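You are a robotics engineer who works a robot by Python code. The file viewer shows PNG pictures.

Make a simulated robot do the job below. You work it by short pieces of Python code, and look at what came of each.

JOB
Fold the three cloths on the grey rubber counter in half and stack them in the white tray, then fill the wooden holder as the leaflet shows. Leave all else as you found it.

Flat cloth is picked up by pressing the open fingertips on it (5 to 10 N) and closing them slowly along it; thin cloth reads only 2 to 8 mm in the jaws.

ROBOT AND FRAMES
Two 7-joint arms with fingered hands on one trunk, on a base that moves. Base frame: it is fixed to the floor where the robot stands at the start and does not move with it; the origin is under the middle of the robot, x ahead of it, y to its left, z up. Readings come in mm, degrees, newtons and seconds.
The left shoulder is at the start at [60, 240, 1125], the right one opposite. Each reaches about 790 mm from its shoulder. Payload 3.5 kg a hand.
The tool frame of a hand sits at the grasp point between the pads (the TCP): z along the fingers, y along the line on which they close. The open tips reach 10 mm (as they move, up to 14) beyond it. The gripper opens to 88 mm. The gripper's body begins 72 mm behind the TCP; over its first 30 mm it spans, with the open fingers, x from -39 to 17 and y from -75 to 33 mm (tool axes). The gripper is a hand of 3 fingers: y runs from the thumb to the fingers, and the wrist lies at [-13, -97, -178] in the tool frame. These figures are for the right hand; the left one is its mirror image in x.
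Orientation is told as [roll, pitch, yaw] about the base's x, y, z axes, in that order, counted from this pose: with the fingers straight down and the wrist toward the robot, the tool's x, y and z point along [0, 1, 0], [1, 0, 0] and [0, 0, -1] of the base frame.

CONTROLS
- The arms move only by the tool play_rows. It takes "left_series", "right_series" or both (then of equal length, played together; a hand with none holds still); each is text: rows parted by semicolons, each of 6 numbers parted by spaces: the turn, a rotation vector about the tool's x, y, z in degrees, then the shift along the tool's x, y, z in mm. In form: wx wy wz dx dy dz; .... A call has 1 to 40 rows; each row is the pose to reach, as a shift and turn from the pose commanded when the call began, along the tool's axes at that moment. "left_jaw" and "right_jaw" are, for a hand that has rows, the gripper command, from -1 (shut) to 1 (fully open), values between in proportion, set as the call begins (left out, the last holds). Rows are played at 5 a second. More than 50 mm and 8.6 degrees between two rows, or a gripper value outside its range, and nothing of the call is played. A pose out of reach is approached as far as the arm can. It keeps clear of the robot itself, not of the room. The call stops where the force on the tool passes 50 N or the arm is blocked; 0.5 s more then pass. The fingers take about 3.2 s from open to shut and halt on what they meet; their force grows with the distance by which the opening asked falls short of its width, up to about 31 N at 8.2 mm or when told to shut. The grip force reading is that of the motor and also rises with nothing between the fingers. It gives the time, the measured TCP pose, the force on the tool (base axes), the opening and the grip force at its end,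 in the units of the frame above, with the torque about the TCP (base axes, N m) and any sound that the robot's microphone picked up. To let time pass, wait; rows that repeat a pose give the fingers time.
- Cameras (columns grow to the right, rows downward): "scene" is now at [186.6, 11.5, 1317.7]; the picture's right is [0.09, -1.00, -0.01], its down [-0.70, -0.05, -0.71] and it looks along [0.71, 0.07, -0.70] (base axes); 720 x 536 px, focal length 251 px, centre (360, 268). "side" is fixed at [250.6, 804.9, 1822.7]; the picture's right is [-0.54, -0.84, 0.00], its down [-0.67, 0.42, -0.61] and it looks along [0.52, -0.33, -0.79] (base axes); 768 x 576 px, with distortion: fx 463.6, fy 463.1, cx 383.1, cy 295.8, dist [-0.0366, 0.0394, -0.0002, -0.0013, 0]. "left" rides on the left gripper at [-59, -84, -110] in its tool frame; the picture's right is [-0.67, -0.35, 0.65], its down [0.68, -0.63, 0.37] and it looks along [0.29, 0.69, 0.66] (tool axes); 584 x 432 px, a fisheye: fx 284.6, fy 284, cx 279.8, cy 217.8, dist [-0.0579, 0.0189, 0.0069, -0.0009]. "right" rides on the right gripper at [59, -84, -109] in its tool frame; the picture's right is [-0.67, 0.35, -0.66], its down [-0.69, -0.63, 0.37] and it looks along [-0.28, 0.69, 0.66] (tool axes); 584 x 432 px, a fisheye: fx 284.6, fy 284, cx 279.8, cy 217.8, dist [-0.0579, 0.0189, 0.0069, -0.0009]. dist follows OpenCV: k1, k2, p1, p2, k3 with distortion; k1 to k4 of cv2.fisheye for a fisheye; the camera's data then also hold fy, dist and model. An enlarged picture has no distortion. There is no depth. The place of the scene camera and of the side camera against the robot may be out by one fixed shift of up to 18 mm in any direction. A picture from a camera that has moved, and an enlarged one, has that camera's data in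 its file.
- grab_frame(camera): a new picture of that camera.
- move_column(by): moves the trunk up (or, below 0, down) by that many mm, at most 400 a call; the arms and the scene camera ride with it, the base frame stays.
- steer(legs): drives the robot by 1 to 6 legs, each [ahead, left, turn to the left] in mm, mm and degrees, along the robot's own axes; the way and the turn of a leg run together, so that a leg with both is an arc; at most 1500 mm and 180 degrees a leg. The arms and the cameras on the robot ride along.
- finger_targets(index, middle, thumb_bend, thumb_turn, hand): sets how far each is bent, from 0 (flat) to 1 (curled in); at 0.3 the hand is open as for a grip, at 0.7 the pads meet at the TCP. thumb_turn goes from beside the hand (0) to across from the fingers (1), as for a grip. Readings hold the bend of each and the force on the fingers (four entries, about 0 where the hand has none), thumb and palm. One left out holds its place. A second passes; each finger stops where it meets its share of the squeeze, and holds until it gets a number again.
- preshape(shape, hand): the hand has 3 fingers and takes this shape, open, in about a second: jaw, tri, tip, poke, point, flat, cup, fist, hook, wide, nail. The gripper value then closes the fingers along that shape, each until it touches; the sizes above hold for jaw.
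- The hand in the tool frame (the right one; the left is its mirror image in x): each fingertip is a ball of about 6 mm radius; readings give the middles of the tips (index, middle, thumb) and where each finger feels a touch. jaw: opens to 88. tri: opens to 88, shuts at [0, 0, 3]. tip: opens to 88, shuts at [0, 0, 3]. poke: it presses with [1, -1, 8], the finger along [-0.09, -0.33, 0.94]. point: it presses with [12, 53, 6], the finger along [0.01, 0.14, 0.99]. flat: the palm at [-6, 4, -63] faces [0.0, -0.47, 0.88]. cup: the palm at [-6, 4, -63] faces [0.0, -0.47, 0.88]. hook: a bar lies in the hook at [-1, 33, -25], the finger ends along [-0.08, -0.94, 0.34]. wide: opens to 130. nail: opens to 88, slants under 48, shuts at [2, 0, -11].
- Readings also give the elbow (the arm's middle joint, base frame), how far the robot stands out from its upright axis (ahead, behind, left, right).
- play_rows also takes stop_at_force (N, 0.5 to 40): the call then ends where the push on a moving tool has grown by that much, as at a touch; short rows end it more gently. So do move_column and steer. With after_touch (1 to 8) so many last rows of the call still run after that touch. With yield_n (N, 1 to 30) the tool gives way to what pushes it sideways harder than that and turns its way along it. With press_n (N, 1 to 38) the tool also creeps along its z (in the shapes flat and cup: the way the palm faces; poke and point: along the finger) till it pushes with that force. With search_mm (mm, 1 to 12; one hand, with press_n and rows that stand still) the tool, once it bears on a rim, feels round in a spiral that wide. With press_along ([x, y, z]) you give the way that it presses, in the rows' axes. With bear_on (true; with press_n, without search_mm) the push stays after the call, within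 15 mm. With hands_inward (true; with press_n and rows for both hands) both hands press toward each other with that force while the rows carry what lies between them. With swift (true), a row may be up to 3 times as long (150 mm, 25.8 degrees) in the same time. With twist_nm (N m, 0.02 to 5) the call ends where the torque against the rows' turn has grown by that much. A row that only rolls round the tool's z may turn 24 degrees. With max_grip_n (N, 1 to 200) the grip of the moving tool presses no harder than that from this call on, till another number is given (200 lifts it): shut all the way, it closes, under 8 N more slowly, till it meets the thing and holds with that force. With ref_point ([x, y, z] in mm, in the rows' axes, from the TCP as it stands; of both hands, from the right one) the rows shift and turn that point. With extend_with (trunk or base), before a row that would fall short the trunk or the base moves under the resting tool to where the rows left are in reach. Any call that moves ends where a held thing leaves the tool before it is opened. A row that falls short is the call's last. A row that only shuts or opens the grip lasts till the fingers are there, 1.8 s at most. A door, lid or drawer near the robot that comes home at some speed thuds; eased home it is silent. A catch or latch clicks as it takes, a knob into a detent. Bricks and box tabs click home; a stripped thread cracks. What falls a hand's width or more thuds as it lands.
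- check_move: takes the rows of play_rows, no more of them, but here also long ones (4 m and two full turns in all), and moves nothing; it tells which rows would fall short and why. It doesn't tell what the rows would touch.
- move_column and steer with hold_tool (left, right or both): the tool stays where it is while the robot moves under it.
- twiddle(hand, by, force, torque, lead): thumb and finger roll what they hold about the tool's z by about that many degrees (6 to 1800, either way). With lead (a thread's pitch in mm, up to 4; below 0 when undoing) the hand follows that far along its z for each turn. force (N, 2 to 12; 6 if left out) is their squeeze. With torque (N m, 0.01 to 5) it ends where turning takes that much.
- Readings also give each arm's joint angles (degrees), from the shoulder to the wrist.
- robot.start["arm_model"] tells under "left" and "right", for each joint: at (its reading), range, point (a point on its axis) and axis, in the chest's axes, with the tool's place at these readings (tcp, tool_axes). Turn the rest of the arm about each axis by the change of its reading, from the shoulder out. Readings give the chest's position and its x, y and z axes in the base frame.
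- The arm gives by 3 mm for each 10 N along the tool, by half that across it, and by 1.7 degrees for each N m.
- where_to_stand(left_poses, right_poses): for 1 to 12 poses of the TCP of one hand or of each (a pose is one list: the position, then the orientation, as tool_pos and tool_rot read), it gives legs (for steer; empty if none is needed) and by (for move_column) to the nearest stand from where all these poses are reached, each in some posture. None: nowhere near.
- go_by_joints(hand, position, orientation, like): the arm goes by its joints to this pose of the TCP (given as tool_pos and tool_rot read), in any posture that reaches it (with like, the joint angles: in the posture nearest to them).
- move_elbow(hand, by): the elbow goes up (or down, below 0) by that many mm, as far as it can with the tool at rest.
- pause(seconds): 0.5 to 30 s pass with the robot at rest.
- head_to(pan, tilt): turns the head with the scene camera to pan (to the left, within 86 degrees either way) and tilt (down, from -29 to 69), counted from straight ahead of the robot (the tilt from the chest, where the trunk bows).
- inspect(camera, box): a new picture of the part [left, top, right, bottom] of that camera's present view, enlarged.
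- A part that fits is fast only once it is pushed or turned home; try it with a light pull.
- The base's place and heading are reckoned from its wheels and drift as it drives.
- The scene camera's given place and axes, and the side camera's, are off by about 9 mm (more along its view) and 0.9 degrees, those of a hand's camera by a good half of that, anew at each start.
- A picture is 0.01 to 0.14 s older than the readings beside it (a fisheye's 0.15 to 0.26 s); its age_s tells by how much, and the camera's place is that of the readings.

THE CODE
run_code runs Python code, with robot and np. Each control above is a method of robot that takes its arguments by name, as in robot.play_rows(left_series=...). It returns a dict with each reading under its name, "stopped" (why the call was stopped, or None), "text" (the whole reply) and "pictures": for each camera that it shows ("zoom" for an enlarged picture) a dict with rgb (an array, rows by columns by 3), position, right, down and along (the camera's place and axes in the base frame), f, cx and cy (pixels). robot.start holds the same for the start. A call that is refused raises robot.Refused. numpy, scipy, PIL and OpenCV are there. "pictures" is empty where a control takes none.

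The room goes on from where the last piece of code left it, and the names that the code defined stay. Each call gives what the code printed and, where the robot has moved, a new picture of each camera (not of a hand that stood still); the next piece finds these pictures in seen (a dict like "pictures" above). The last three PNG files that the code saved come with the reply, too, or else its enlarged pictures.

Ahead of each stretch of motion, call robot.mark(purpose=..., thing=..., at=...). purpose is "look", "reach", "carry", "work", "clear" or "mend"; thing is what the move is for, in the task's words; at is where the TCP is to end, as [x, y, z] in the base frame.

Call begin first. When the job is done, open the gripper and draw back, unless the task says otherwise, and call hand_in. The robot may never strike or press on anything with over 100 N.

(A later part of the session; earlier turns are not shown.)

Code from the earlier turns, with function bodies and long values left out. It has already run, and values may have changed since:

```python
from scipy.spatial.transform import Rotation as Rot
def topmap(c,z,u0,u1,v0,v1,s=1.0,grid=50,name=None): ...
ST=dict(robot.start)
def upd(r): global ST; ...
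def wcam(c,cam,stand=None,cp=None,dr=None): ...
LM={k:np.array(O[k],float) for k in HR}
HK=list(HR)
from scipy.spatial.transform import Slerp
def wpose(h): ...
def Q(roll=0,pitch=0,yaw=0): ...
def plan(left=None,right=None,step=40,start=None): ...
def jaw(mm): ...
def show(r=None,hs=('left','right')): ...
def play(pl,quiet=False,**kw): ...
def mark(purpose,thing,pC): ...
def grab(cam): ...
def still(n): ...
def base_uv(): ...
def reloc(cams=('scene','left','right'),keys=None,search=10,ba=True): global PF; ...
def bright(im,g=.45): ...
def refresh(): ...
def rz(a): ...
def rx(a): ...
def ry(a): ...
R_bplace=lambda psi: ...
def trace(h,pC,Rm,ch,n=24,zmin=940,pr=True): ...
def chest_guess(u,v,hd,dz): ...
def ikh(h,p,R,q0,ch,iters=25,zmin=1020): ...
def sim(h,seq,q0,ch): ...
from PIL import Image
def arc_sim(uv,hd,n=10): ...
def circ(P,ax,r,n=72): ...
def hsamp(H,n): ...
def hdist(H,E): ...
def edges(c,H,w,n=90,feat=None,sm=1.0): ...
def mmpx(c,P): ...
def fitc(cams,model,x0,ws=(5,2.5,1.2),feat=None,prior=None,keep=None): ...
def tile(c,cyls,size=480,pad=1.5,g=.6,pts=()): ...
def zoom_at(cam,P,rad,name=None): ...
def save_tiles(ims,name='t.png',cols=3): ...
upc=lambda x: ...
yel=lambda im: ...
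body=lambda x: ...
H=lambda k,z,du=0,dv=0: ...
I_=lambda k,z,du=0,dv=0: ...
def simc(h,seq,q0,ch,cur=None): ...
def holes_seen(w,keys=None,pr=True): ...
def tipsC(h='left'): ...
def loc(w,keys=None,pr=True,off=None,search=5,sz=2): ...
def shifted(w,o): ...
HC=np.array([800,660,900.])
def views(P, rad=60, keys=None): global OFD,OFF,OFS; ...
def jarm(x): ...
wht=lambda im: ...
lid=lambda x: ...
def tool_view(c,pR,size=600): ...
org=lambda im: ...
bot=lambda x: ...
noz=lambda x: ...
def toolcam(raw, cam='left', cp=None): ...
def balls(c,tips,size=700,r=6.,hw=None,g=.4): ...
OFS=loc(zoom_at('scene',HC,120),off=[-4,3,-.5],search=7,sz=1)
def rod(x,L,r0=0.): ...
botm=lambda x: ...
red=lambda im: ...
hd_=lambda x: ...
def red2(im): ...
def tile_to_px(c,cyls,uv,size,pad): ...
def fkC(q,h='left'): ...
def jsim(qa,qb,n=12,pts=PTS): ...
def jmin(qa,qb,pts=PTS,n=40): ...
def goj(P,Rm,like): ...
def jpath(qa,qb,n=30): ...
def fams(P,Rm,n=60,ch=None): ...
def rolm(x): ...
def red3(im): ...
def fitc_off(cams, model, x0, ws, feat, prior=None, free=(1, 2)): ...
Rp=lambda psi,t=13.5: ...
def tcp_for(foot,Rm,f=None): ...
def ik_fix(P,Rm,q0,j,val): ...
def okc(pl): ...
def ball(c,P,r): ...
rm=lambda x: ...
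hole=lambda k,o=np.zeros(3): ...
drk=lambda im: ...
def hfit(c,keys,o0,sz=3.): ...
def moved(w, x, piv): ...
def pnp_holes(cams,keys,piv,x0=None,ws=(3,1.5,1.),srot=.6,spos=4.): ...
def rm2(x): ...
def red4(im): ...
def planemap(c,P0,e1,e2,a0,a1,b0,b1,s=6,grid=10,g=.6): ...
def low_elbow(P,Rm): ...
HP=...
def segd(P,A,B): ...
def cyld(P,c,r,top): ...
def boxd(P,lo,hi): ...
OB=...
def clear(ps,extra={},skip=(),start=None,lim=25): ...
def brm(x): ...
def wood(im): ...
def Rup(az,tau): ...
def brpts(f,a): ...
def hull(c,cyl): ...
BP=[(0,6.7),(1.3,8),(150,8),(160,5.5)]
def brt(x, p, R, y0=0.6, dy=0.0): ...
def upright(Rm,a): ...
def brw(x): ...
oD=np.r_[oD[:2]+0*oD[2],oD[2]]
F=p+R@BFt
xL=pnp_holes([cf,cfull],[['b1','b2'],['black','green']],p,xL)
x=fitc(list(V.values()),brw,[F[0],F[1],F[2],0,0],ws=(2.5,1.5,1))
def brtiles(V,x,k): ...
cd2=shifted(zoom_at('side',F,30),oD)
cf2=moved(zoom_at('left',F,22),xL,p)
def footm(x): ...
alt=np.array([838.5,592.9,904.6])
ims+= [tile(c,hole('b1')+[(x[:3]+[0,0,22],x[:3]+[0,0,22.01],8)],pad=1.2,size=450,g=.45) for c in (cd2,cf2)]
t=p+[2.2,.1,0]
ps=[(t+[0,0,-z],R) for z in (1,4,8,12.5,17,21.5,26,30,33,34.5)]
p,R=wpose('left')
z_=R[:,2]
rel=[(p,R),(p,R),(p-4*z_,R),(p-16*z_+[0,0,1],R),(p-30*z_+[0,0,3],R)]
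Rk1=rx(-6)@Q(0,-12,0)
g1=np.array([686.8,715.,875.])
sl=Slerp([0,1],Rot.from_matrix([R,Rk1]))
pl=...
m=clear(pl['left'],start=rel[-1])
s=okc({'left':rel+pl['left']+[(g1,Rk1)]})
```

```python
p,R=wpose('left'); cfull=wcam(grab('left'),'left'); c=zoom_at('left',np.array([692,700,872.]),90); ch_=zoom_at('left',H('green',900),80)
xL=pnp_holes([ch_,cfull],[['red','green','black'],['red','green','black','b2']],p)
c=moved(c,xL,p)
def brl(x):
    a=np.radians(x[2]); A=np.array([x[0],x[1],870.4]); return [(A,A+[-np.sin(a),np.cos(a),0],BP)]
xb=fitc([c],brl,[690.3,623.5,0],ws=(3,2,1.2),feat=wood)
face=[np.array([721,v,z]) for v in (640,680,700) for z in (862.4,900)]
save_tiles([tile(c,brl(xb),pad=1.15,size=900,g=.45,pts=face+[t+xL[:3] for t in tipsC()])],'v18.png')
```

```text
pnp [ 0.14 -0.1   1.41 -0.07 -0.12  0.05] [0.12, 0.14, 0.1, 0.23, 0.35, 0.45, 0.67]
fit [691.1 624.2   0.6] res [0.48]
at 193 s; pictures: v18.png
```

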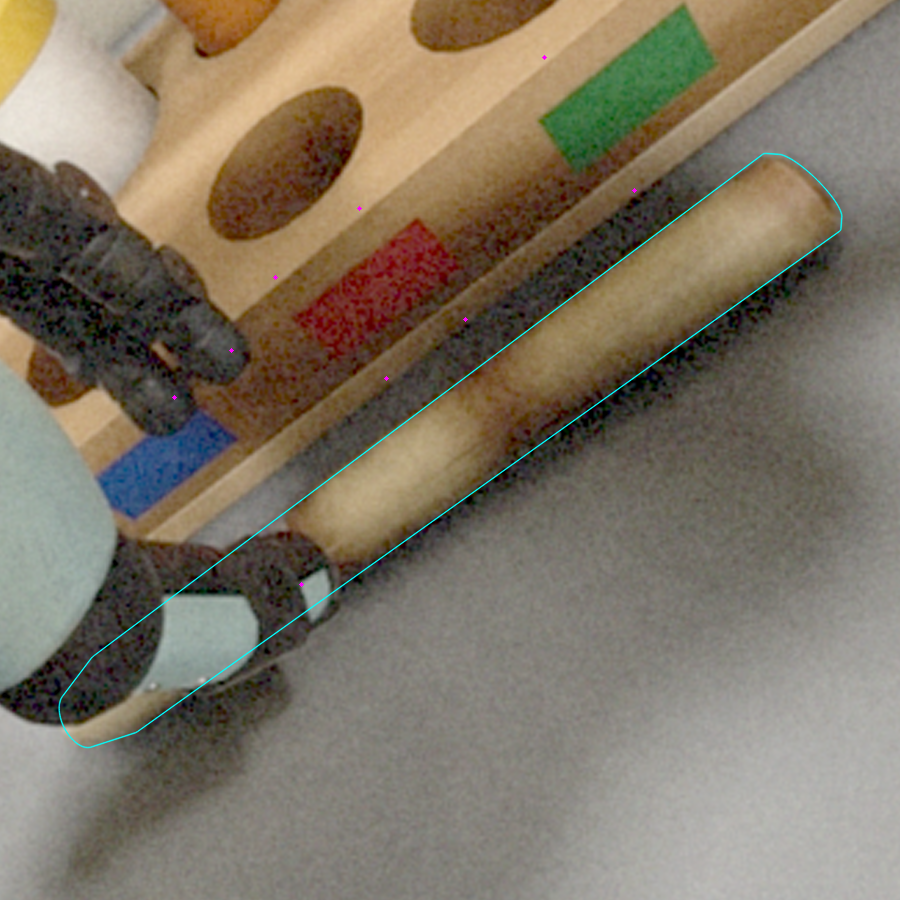

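```python
Rk1=rz(.6)@rx(-6)@Q(0,-12,0); g1=np.array([686.6,714.5,874.3])
play(plan(left=[(g1,Rk1)],step=15))
p,R=wpose('left')
r=play({'left':[(p+[.5,0,-.4],Rk1),(p+[1.2,0,-1.],Rk1),(p+[1.8,0,-1.7],Rk1)]},left_jaw=-1,max_grip_n=18)
if min(ST['left_finger forces'][4],ST['left_grip_force'])<10: r=upd(robot.play_rows(left_series=still(1),left_jaw=-1)); show(r,['left'])
print(ST['left_touch'])
```

```text
stopped: None ["left joints allow a turn about the tool's z of: [80.0, -60.0]"]
left C [684.  714.6 876.5] rpy [ -6.  -12.5   2.2] F [-6.9 -0.3  5.2] w 28.4 g 0.0 elb [ 472. 1000.  961.] q [15.9, 33.6, -30.5, 120.4, 24.3, -106.5, 105.5]
    tips [[-5.0, 19.3, 3.6], [8.7, 16.6, 2.7], [1.1, -21.7, 2.5]] ff [0.1, 9.2, 0.0, 0.1, 0.0, 0.1]
base [182.6 715.9] -27.9 chest [ 176.  715. 1211.] t 194.3
stopped: None ["left joints allow a turn about the tool's z of: [80.0, -60.0]"]
left C [687.8 715.  873.9] rpy [ -6.1 -11.8   1.8] F [-3.8 -0.   3.5] w 13.5 g 6.3 elb [ 474. 1002.  963.] q [16.1, 34.1, -30.2, 119.7, 25.2, -105.4, 104.8]
    tips [[-5.3, 7.8, 3.8], [8.8, 8.9, 1.7], [0.2, -19.5, 1.3]] ff [1.1, 5.5, 0.0, 0.0, 0.5, 0.1]
base [182.8 715.9] -27.9 chest [ 177.  715. 1211.] t 195.4
stopped: None ["left joints allow a turn about the tool's z of: [80.0, -60.0]"]
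left C [689.1 714.3 874. ] rpy [ -6.1 -11.6   1.7] F [-0.2 -1.3  4.8] w 9.5 g 17.9 elb [ 474. 1001.  963.] q [16.3, 34.1, -30.1, 119.6, 25.4, -105.4, 104.7]
    tips [[-0.8, 6.6, 2.3], [10.0, 7.2, 1.4], [0.2, -15.5, 1.8]] ff [11.8, 6.7, 0.0, 0.0, 16.1, 0.0]
base [182.7 715.9] -27.9 chest [ 178.  714. 1211.] t 196.1
[[-1.7, 4.2, 2.3], [10.2, 2.6, 3.5], [1.3, -11.5, 3.4]]
at 196 s; pictures: scene, left, side
```

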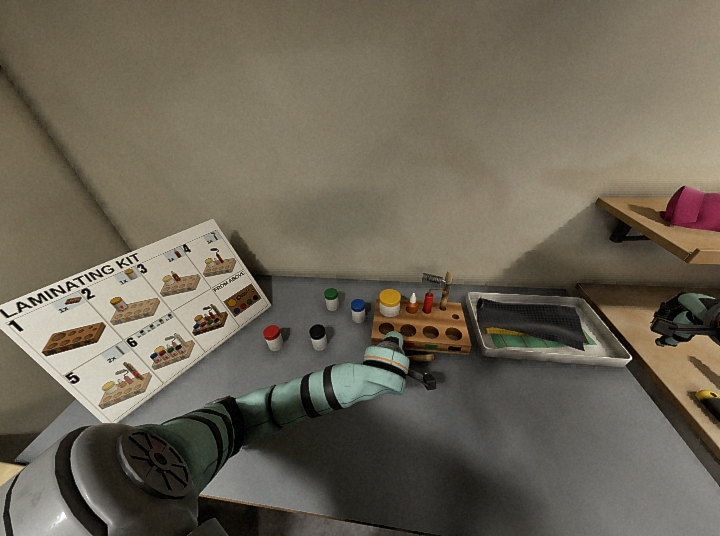

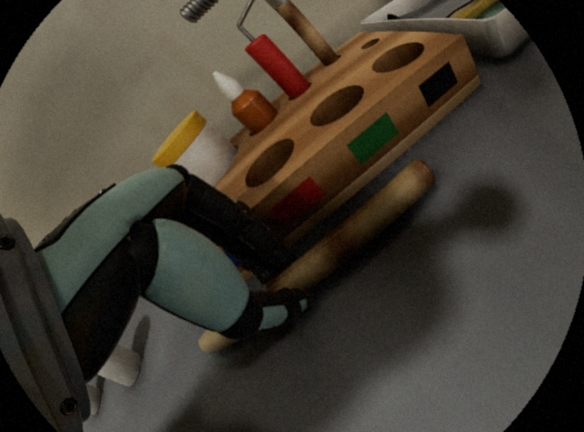

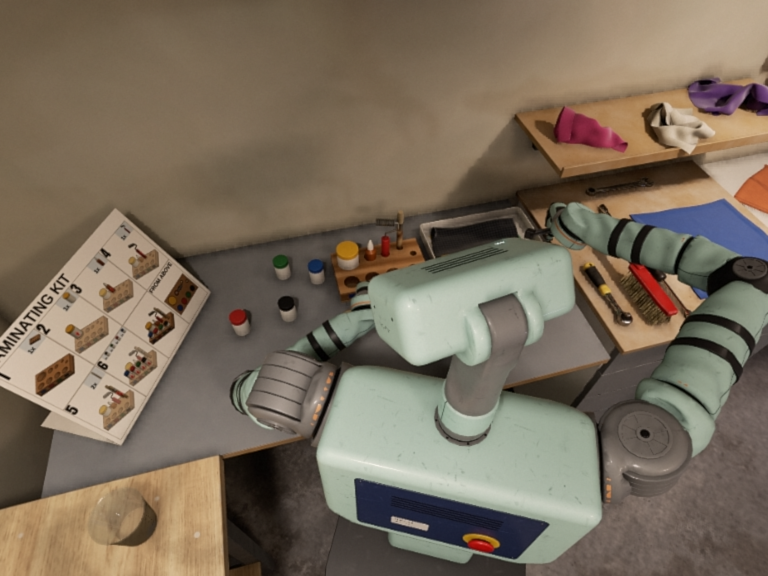

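```python
p,R=wpose('left')
o=loc(zoom_at('scene',HC,120),['hole_b2','hole_red','hole_green','hole_black'],off=OFS,search=7,sz=1); print('scene shift of holder',o-OFS)
cdz=zoom_at('side',HC,130); o2=loc(cdz,['hole_b2','hole_blue','hole_red'],off=[0,0,0],sz=.3)
w=shifted(zoom_at('scene',HC,120),OFS); holes_seen(w,['hole_b2','hole_red','hole_green','hole_black']); print('side'); holes_seen(cdz,['hole_b2','hole_blue','hole_red'])
c=zoom_at('left',p,95)
xb=fitc([c],lambda x:brt(x[:3],p,R,-4.,x[3]),[-90,13,-.1,0],ws=(3,2,1.2),feat=wood); print(xb)
save_tiles([tile(c,brt(xb[:3],p,R,-4.,xb[3]),pad=1.2,size=600,g=.45,pts=tipsC()),tile(w,sum([hole(k[5:]) for k in HK],[]),pad=1.2,size=600),tile(cdz,sum([hole(k[5:]) for k in HK],[]),pad=1.2,size=600)],'v19.png')
```

```text
loc ['b2', 'red', 'green', 'black'] [-3.1  2.9 -0.7] rms 2.1
scene shift of holder [ 0.93  0.12 -0.16]
loc ['b2', 'blue', 'red'] [ 0.8 -0.9  0. ] rms 2.97
hole_b2 [ 0.4 -0.5] 9.4 0.35 0.03 True
hole_red [1.5 0.1] 20.3 0.32 0.06 True
hole_green [1.  0.2] 20.3 0.35 0.05 True
hole_black [0.6 0.3] 20.3 0.35 0.06 True
side
hole_b2 [-0.5 -1.1] 9.3 0.35 0.02 True
hole_blue [ 0.8 -0.9] 20.2 0.34 0.07 True
hole_red [ 1.2 -0.8] 19.7 0.21 0.24 True
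fit [-87.    7.4  -0.1   0. ] res [0.38]
[-86.96   7.42  -0.06   0.03]
at 196 s; pictures: v19.png
```

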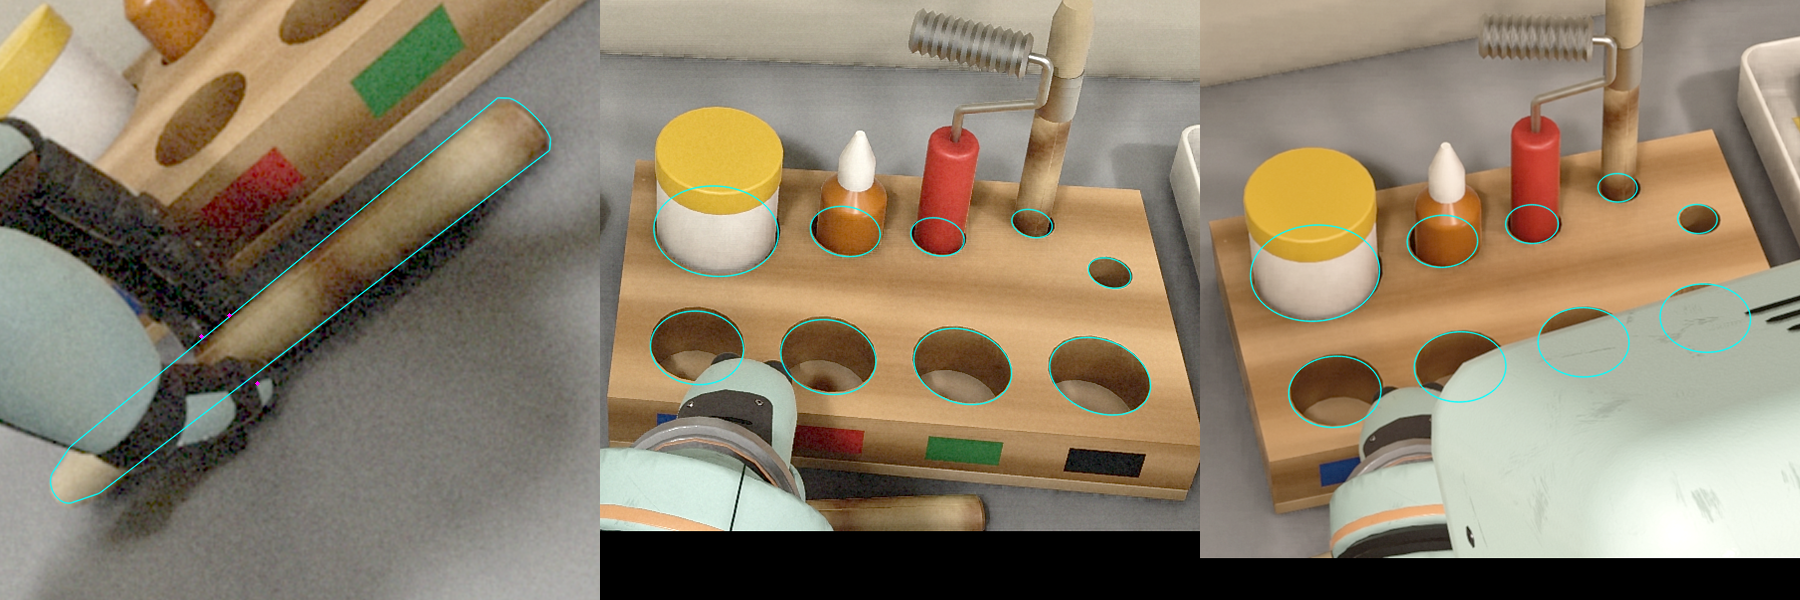

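```python
BF=np.array([-88,-4.5,12.]); BA_=np.array([1,0.01,-np.tan(np.radians(6))]); BA_/=np.linalg.norm(BA_)
HP.update(tipF=([9,9,3],6),tipI=([-3,9,3],6),tipT=([0,-15,3],6.5),ipT=([0,-23,-14],7),mcpT=([0,-29,-38],10),pip=([9,27,-23],7),pipI=([-5,27,-23],7),dip=([9,18,-7],6),dipI=([-5,18,-7],6))
p,R=wpose('left'); Rm=upright(Rup(40,6),BA_); hov=tcp_for(H('b2',907),Rm,BF); sl=Slerp([0,1],Rot.from_matrix([R,Rm]))
pl=plan(left=[(p+[-7,0,22],R),(p+[-8,-6,62],sl(.04).as_matrix()),(np.array([700,660,1005.]),sl(.42).as_matrix()),(np.array([752,582,1018.]),sl(.9).as_matrix()),(hov+[-12,-2,8],Rm),(hov,Rm)],step=42)
pl['left']+=[pl['left'][-1]]*2
m=clear(pl['left'][1:],brpts(BF,BA_),start=pl['left'][0]); s=okc({'left':pl['left']+[(hov-[0,0,36],Rm)]}); print(s,len(pl['left'])); clear([(hov-[0,0,36],Rm)],start=(hov,Rm))
if s=='ok' and m>4:
    mark('carry','front brush',hov-[0,0,36]); play(pl)
```

```text
{'holder': (7.0, 'br8', [811.0, 558.0, 996.0]), 'brushA': (24.3, 'br120', [811.0, 558.0, 996.0])}
ok 18
{}
stopped: stopped in row 3 (left hand): the held thing left the tool; the commanded pose is now the measured one ["left joints allow a turn about the tool's z of: [330.0, -60.0]", 'stopped in row 3 (left hand): the held thing left the tool; the commanded pose is now the measured one']
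left C [680.7 705.3 942.7] rpy [  0.3 -13.4  -2. ] F [ 0.7  0.1 -2. ] w 0.0 g 6.8 elb [488. 963. 959.] q [21.7, 28.4, -25.9, 126.7, 35.1, -127.1, 101.8]
    tips [[-5.2, 2.8, 4.5], [9.3, 2.5, 2.9], [1.2, -7.4, 3.1]] ff [0.1, 0.0, 0.0, 0.1, 0.0, 0.1]
base [182.7 715.9] -27.9 chest [ 179.  714. 1211.] t 197.1
at 197 s; pictures: scene, left, side
```

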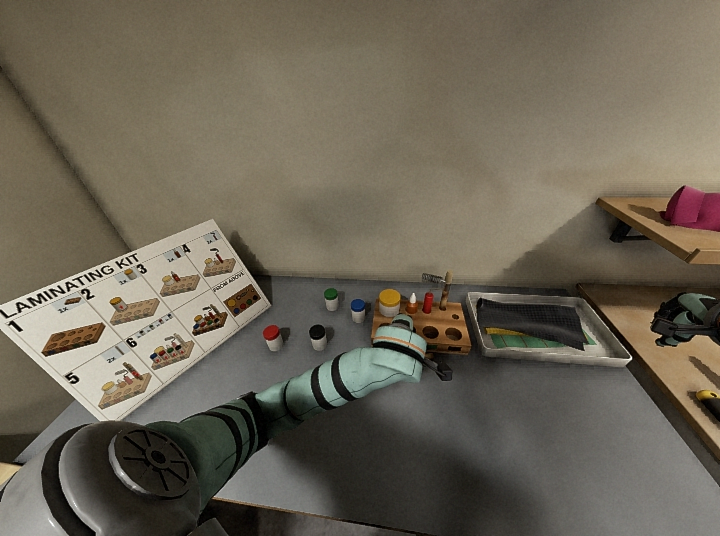

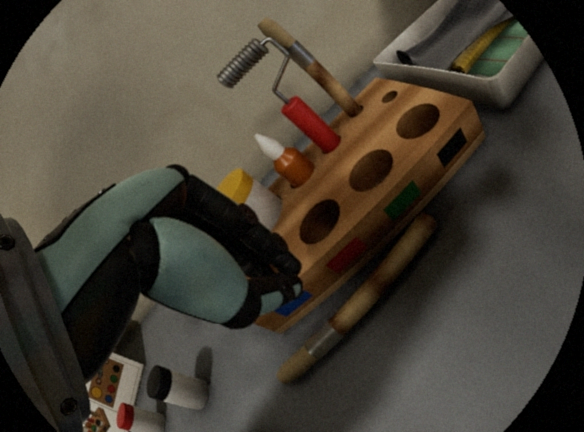

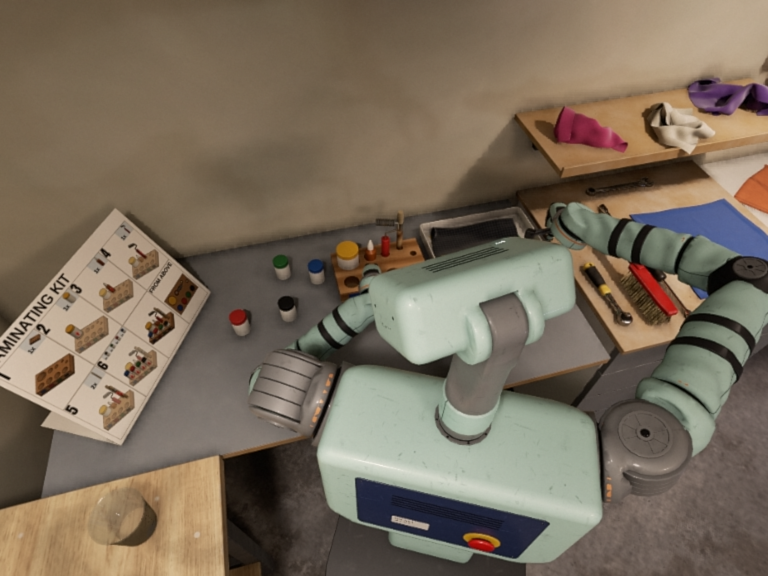

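```python
r=upd(robot.pause(seconds=0.5)); print([l for l in r['text'].split('\n') if 'ound' in l or 'hud' in l])
p,R=wpose('left'); cfull=wcam(grab('left'),'left'); c=zoom_at('left',np.array([692,700,872.]),100); ch_=zoom_at('left',H('green',900),80)
xL=pnp_holes([ch_,cfull],[['red','green','black'],['red','green','black','b2']],p)
c=moved(c,xL,p); Image.fromarray(bright(topmap(c,870.4,640,760,600,820,6.,grid=10),.5)).save('v20.png')
```

```text
[]
pnp [-1.29 -1.36  1.16 -0.03 -0.11  0.35] [0.13, 0.12, 0.13, 0.45, 0.4, 0.49, 0.65]
at 198 s; pictures: scene, side, v20.png
```

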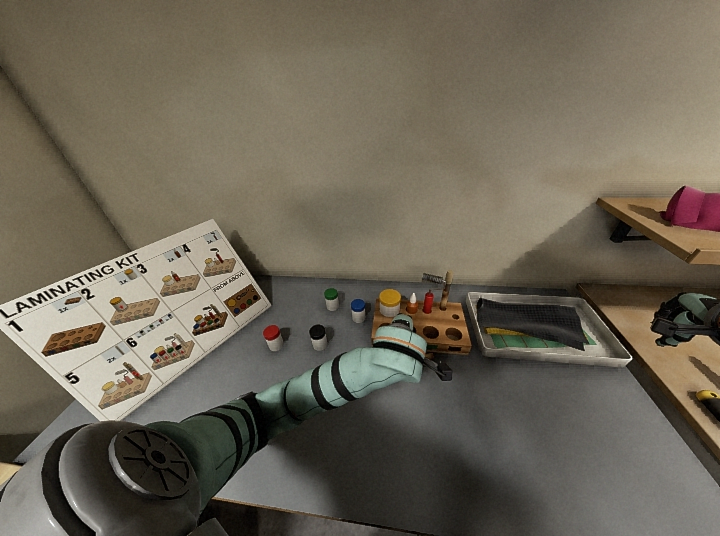

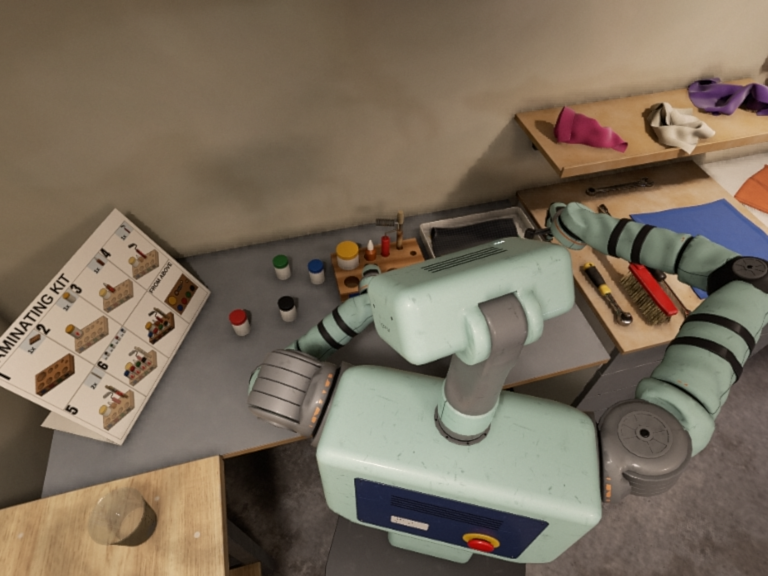

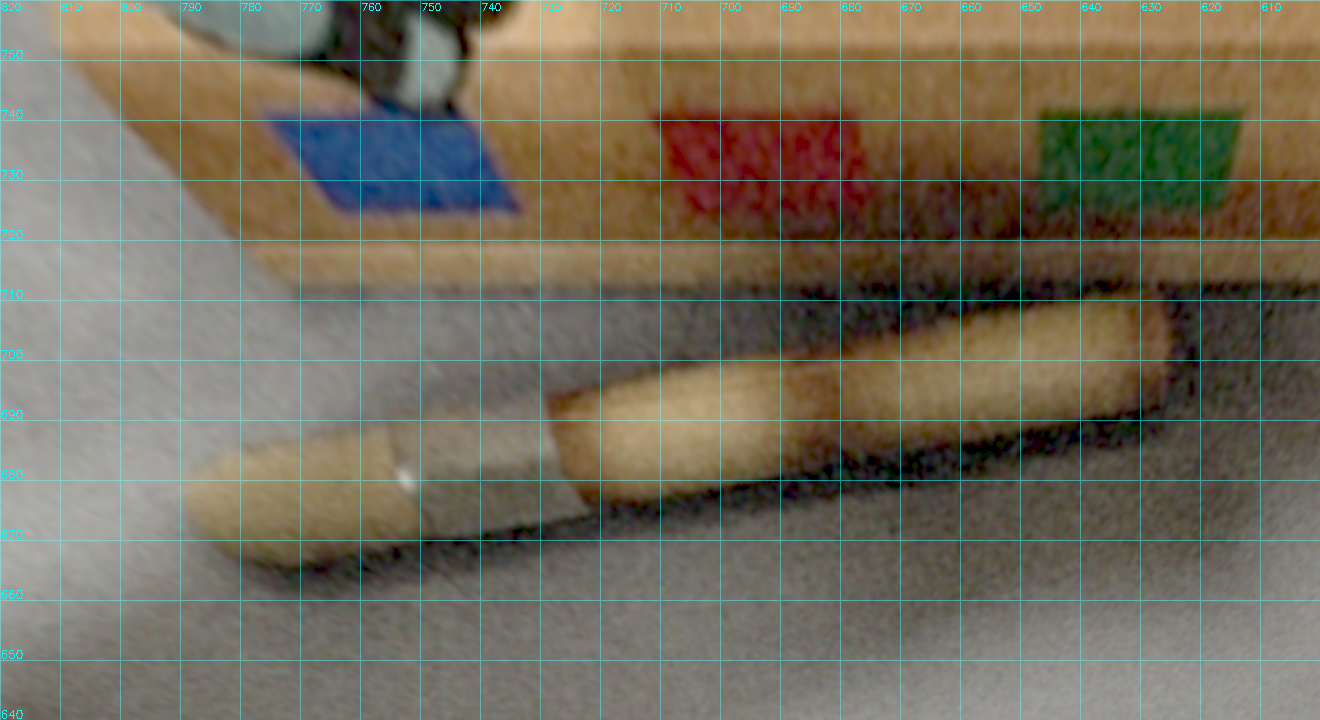

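```python
xb=fitc([c],brl,[702,627,9.7],ws=(2.5,1.5,1.),feat=wood)
save_tiles([tile(c,brl(xb),pad=1.15,size=800,g=.45)],'v21.png')
a_=np.radians(xb[2]); dB=np.array([-np.sin(a_),np.cos(a_),0]); Cb=np.array([xb[0],xb[1],870.4])+dB*113; print(Cb, 'gap',721-Cb[0])
Rk1=rz(xb[2])@Q(0,-3,0); yv=Rk1[:,1]*[1,1,0]
gT=Cb-Rk1@np.array([2,0,3.])+[0,0,-.8]-xL[:3]      # told TCP that puts the tips' middles 0.8 mm under the brush's axis
print(gT)
HP.update(tipF=([9,19,3],6),tipI=([-5,19,3],6),tipT=([0,-20,3],6),ipT=([0,-26,-14],7),mcpT=([0,-31,-38],10),pip=([9,35,-21],7.5),pipI=([-5,31,-23],7),dip=([9,28,-6],6.5),dipI=([-5,26,-7],6))
way=[(gT-3*yv+[0,0,34],Rk1),(gT-2.5*yv+[0,0,20],Rk1)]
down=[(gT-3*yv+[0,0,14],Rk1),(gT-4.5*yv+[0,0,9.5],Rk1),(gT-6.5*yv+[0,0,5],Rk1),(gT-8*yv+[0,0,2],Rk1),(gT-9*yv,Rk1)]
pl=plan(left=way,step=22)
clear([(P+xL[:3],Rr) for P,Rr in pl['left']+down]); print(okc({'left':pl['left']+down}))
Rm=Rup(40,0); print(okc({'left':pl['left']+down+[(np.array([700,660,1020.]),Slerp([0,1],Rot.from_matrix([Rk1,Rm]))(.45).as_matrix()),(H('b2',1020),Rm),(H('b2',982),Rm)]}))
```

```text
fit [701.  626.3  10.2] res [0.44]
[681.01 737.57 870.4 ] gap 39.98533286841632
[682.5  736.94 871.43]
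{'holder': (5.9, 'pip', [677.0, 735.0, 882.0]), 'counter': (0.2, 'tipT', [672.0, 734.0, 873.0])}
ok
ok
at 198 s; pictures: scene, side, v21.png
```

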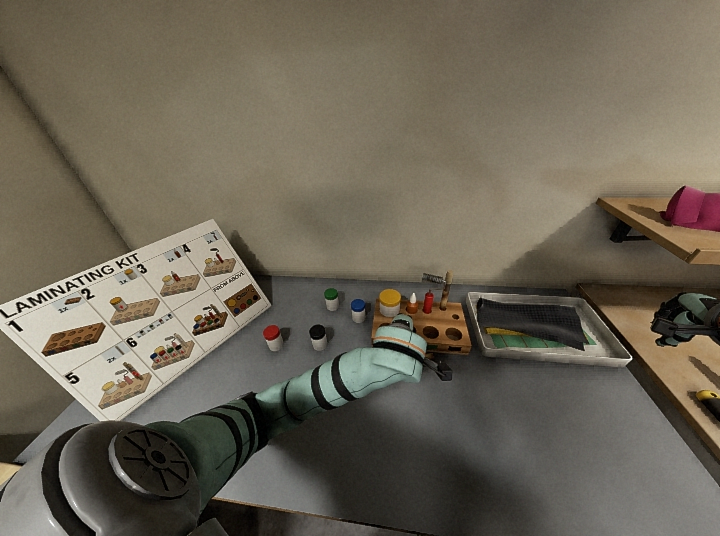

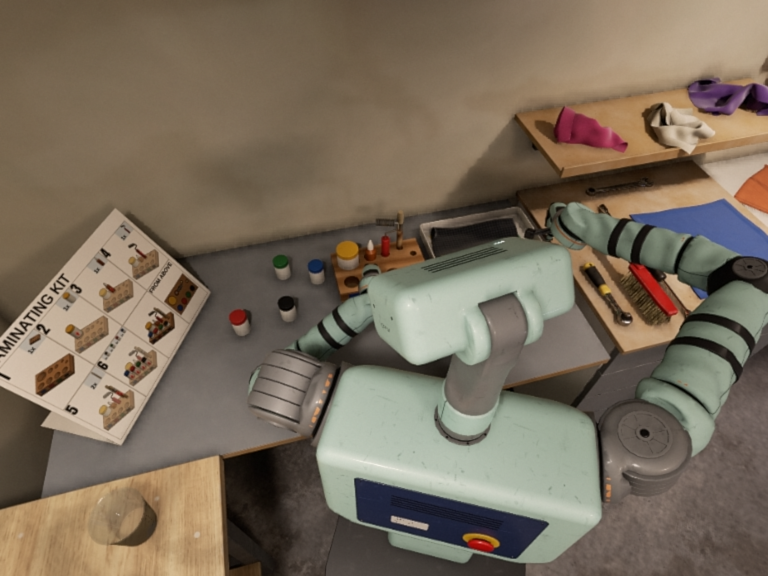

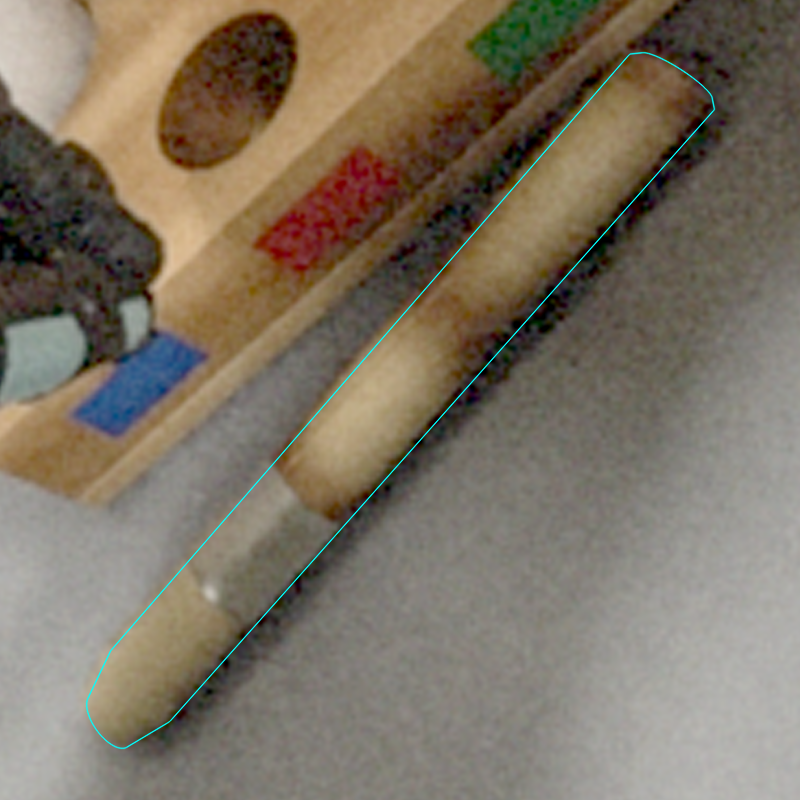

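```python
gT[2]=872.0
way=[(gT-2.5*yv+[0,0,40],Rk1),(gT-2.5*yv+[0,0,24],Rk1)]
down=[(gT-3*yv+[0,0,15],Rk1),(gT-4*yv+[0,0,9],Rk1),(gT-5.2*yv+[0,0,4.5],Rk1),(gT-6*yv+[0,0,1.5],Rk1),(gT-6.3*yv,Rk1)]
pl=plan(left=way,step=20); pl['left']+=down
clear([(P+xL[:3],Rr) for P,Rr in pl['left']]); print(len(pl['left']))
mark('mend','front brush',gT-6.3*yv)
play(pl,left_jaw=jaw(27))
p,R=wpose('left'); c=zoom_at('left',p,70)
Image.fromarray(tile(c,[(p-R[:,0]*45,p+R[:,0]*45,1)],pad=1.3,size=800,g=.45,pts=tipsC())).save('v22.png')
```

```text
{'holder': (5.4, 'pip', [677.0, 735.0, 880.0]), 'counter': (0.7, 'tipT', [675.0, 734.0, 873.0])}
12
stopped: None ["left joints allow a turn about the tool's z of: [330.0, -50.0]"]
left C [676.4 735.4 872.1] rpy [ 0.2 -3.  10.1] F [-0.2  0.9  0.1] w 24.8 g 0.1 elb [456. 962. 941.] q [16.1, 24.0, -21.9, 118.3, 35.6, -127.3, 107.6]
    tips [[-4.8, 19.1, 4.2], [10.7, 18.6, 2.5], [-0.1, -19.9, 3.4]] ff [0.1, 0.0, 0.0, 0.0, 0.0, 0.1]
base [182.7 715.9] -27.9 chest [ 179.  715. 1211.] t 200.5
at 200 s; pictures: scene, left, side, v22.png
```

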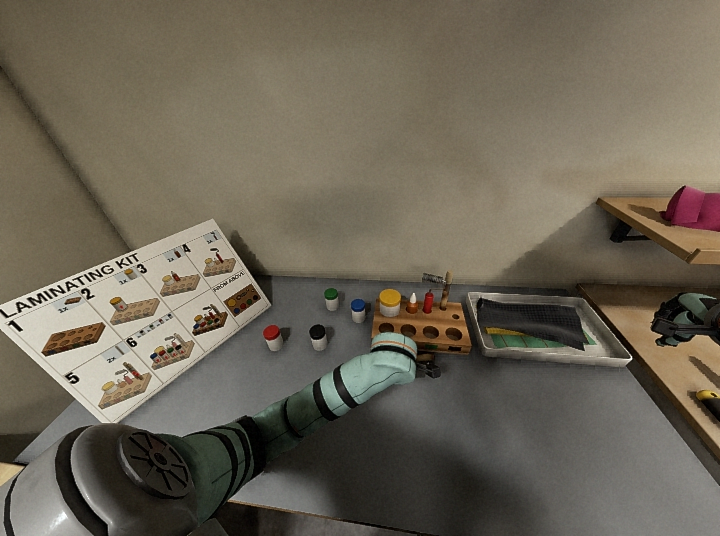

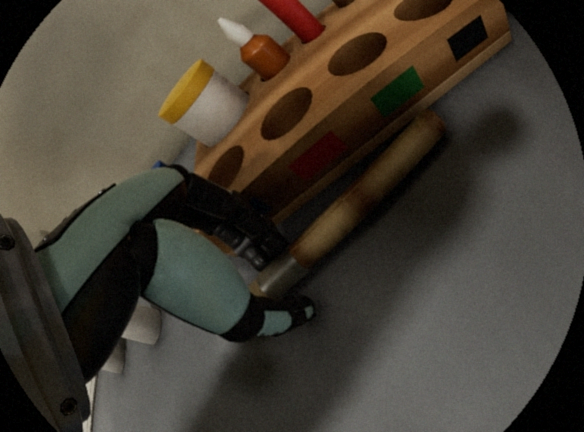

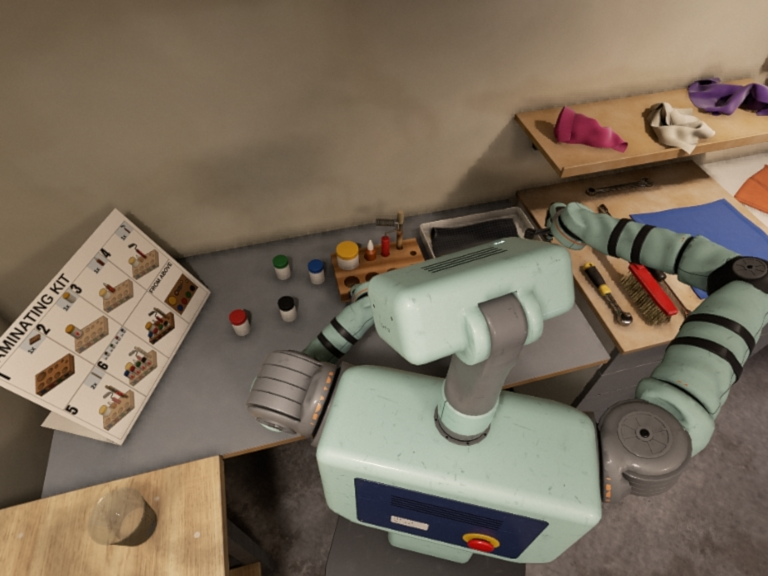

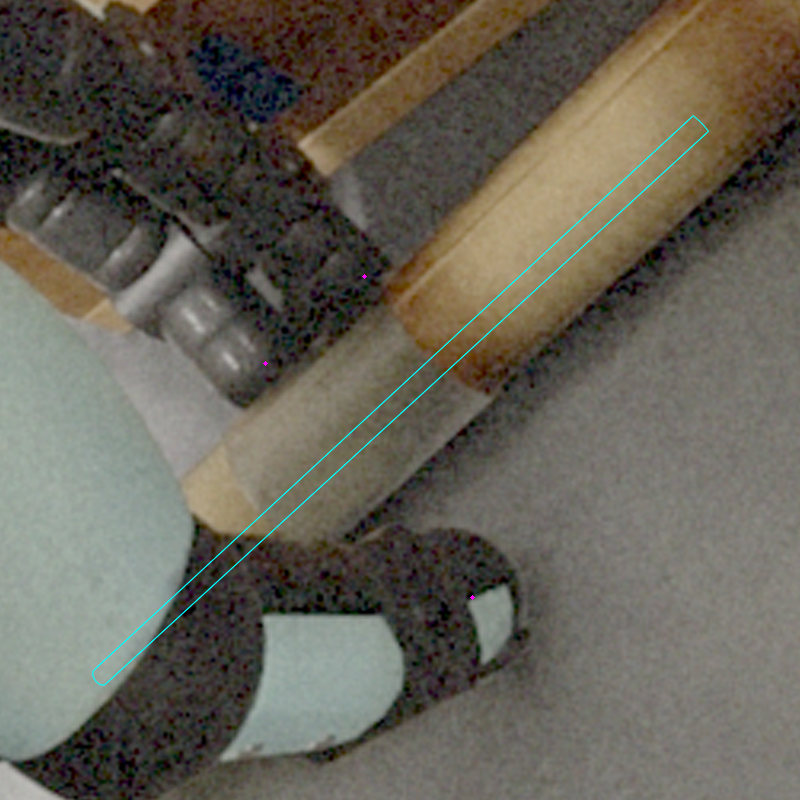

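```python
r=upd(robot.play_rows(left_series=still(1),left_jaw=-1,max_grip_n=14)); show(r,['left']); print(ST['left_touch'],ST['left_bend'])
p,R=wpose('left'); c=zoom_at('left',p,100)
T=np.array(ST['left_touch']); y0=(T[:2,1].mean()+T[2,1])/2
xb=fitc([c],lambda x:brt(x[:3],p,R,y0,x[3]),[-111,2.5,0,0],ws=(3,2,1.2),feat=wood); print(xb,y0)
save_tiles([tile(c,brt(xb[:3],p,R,y0,xb[3]),pad=1.2,size=800,g=.45,pts=tipsC())],'v23.png')
```

```text
stopped: None ["left joints allow a turn about the tool's z of: [330.0, -50.0]"]
left C [676.2 735.8 872.6] rpy [ 0.2 -3.  10.1] F [0.1 1.1 0.5] w 11.1 g 14.4 elb [456. 962. 941.] q [16.1, 24.0, -21.8, 118.4, 35.6, -127.4, 107.5]
    tips [[-6.3, 9.8, 2.9], [9.0, 12.0, 2.4], [0.7, -12.6, 2.4]] ff [9.4, 4.7, 0.0, 0.0, 13.7, 0.1]
base [182.7 715.9] -27.9 chest [ 178.  715. 1211.] t 201.8
[[-6.1, 7.3, 4.2], [8.8, 8.5, 2.6], [0.5, -8.7, 2.9]] [0.66, 0.65, 0.64, 1.0]
fit [-105.2  -10.8    0.1    0.1] res [0.28]
[-105.18  -10.83    0.12    0.12] -0.39999999999999947
at 202 s; pictures: scene, left, side, v23.png
```

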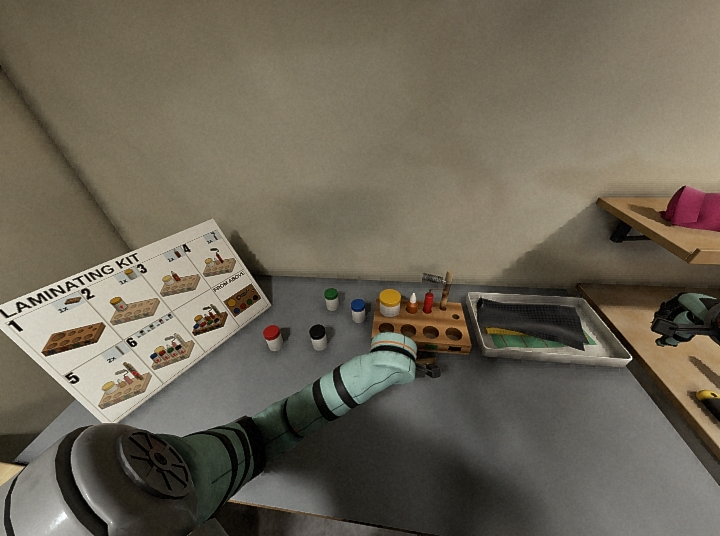

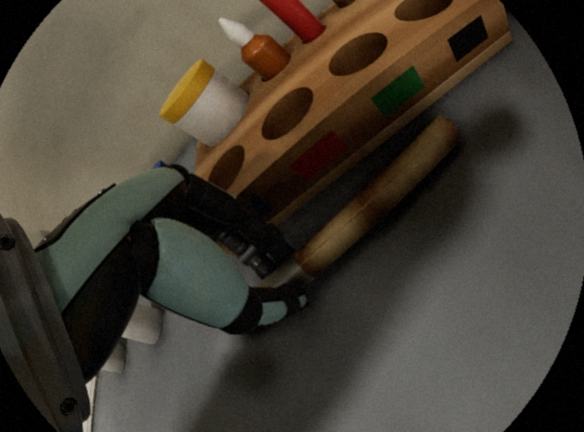

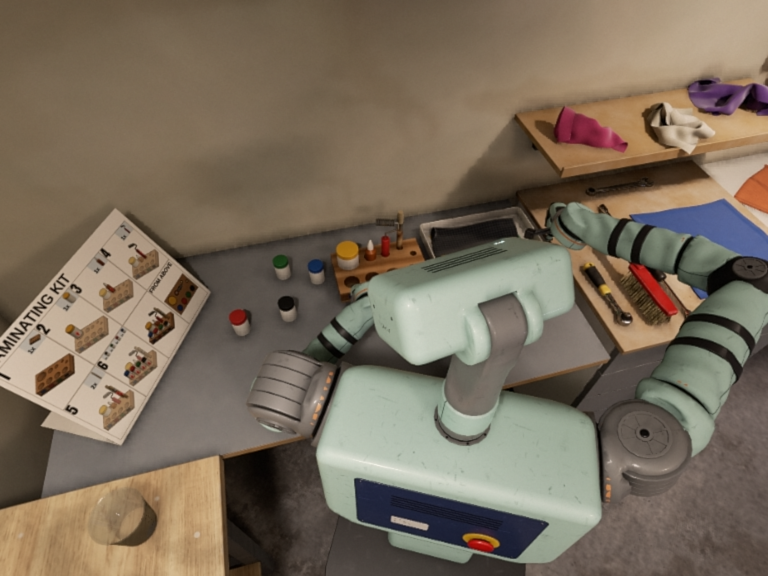

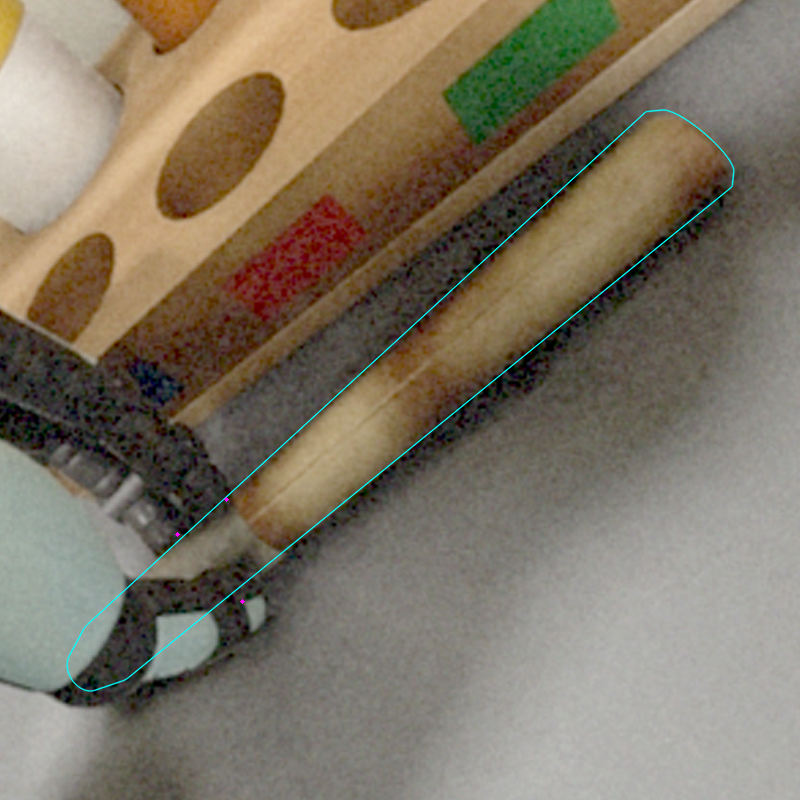

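```python
BF=np.array([-110,-2.,4.]); BA_=np.array([1,0.015,-0.01]); BA_/=np.linalg.norm(BA_)
HP.update(tipF=([9,12,3],6),tipI=([-6,10,3],6),tipT=([0,-13,3],6.5),ipT=([0,-21,-14],7),mcpT=([0,-28,-38],10),pip=([9,32,-21],7.5),pipI=([-5,27,-23],7),dip=([9,21,-6],6.5),dipI=([-5,18,-7],6))
p,R=wpose('left'); Rm=upright(Rup(38,0),BA_); hov=tcp_for(H('b2',908),Rm,BF); sl=Slerp([0,1],Rot.from_matrix([R,Rm]))
first=[(p+[0,0,4],R),(p+[-1,0,12],R),(p+[-2,0,26],R)]
pl=plan(left=[(p+[-2,-6,85],sl(.04).as_matrix()),(np.array([705,672,1025.]),sl(.42).as_matrix()),(np.array([755,588,1040.]),sl(.9).as_matrix()),(hov+[-12,-2,8],Rm),(hov,Rm)],step=40,start={'left':first[-1]})
pl['left']=first+pl['left']+[pl['left'][-1]]*2
m=clear(pl['left'][1:],brpts(BF,BA_),start=pl['left'][0],skip=('counter',)); s=okc({'left':pl['left']+[(hov-[0,0,37],Rm)]}); print(s,len(pl['left'])); clear([(hov-[0,0,37],Rm)],start=(hov,Rm),lim=40)
print([int((P+Rr@BF)[2]) for P,Rr in pl['left']])
if s=='ok' and m>4:
    mark('carry','front brush',hov-[0,0,37]); play(pl)
```

```text
{'holder': (8.0, 'br8', [809.0, 561.0, 1018.0]), 'brushA': (24.3, 'br120', [809.0, 561.0, 1018.0])}
ok 23
{'roller': (25.3, 'tipT', [809.0, 561.0, 1009.0]), 'counter': (34.5, 'cam', [809.0, 561.0, 981.0]), 'brushA': (25.6, 'tipT', [809.0, 561.0, 981.0])}
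[872, 880, 894, 913, 941, 953, 959, 962, 962, 960, 955, 950, 946, 941, 938, 935, 932, 930, 923, 914, 908, 908, 908]
stopped: None ["left joints allow a turn about the tool's z of: [90.0, -60.0]"]
left C [ 808.8  561.7 1018.1] rpy [ 89.   -1.1 -51.8] F [ 2.  -3.4 -3.4] w 10.0 g 14.6 elb [ 602.  802. 1107.] q [69.8, 24.1, -76.7, 74.8, 19.8, -114.7, 52.4]
    tips [[-6.3, 10.0, 3.3], [9.2, 10.9, 3.3], [-2.0, -13.0, 3.2]] ff [10.3, 3.4, 0.0, 0.1, 13.6, 0.0]
base [182.7 715.9] -27.9 chest [ 179.  713. 1211.] t 207.3
at 207 s; pictures: scene, left, side
```

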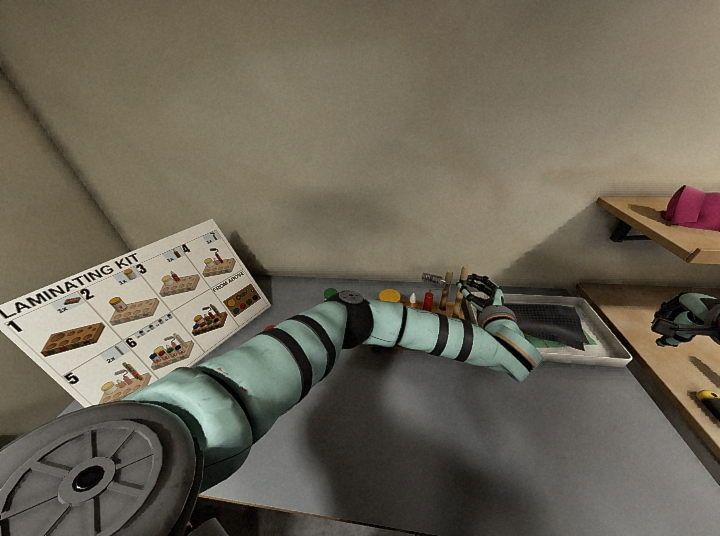

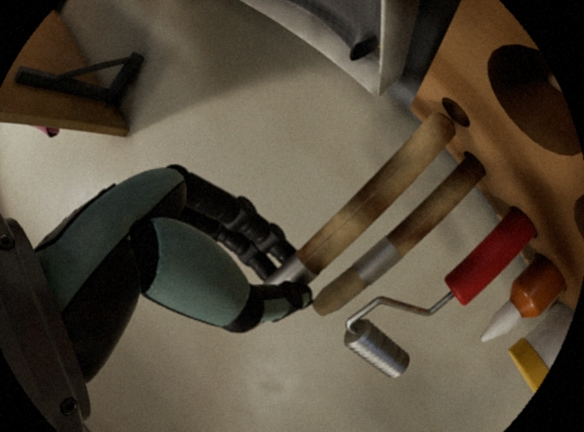

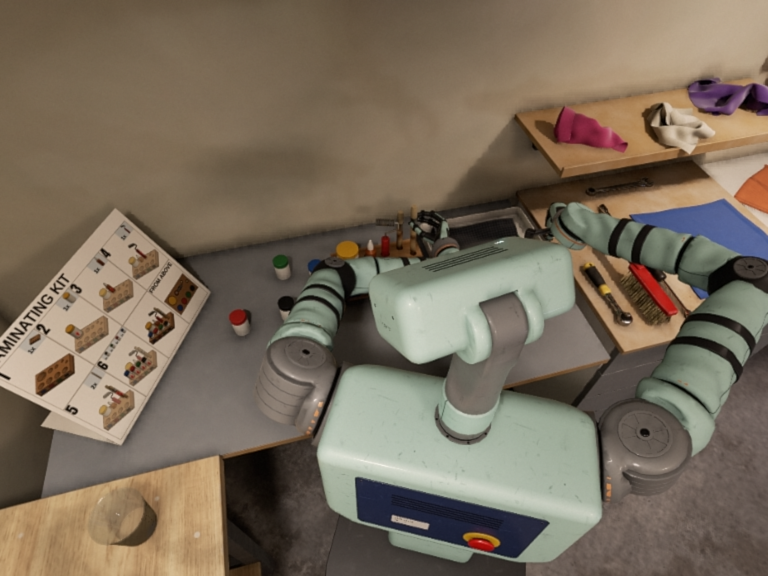

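```python
p,R=wpose('left'); F=p+R@BF
def brviews(F,xL0):
    cfull=wcam(grab('left'),'left'); cz=zoom_at('left',F+[0,0,55],75); cf=zoom_at('left',F+[-8,0,-3],36); cb=zoom_at('left',H('black',900),40)
    cs_=shifted(zoom_at('scene',F+[0,0,70],100),OFS); cd_=shifted(zoom_at('side',F+[0,0,60],100),oD)
    xL=pnp_holes([cf,cfull,cb],[['b2'],['black','b2'],['black']],p,xL0)
    return xL,{'left':moved(cz,xL,p),'foot':moved(cf,xL,p),'scene':cs_,'side':cd_},moved(cfull,xL,p)
xL,V,cfull=brviews(F,[1,0,1,0,0,0])
x0=[F[0]+1,F[1],F[2]+1,0,0]
ims=[tile(V[k],brw(x0)+hole('b1')+hole('b2'),pad=1.15,size=600,g=.5) for k in ('left','scene','side')]+[tile(V['foot'],hole('b2')+[(F,F+[0,0,20],8)],pad=1.3,size=600,g=.5),tile(cfull,hole('b1')+hole('b2')+hole('black')+hole('rol'),pad=1.1,size=600,g=.5),tile(V['side'],hole('b1')+hole('b2')+hole('rol')+[(F,F+[0,0,20],8)],pad=1.2,size=600)]
save_tiles(ims,'v24.png')
```

```text
pnp [2.25 1.38 0.42 0.23 0.17 1.01] [0.14, 0.09, 0.21, 0.16]
at 207 s; pictures: v24.png
```

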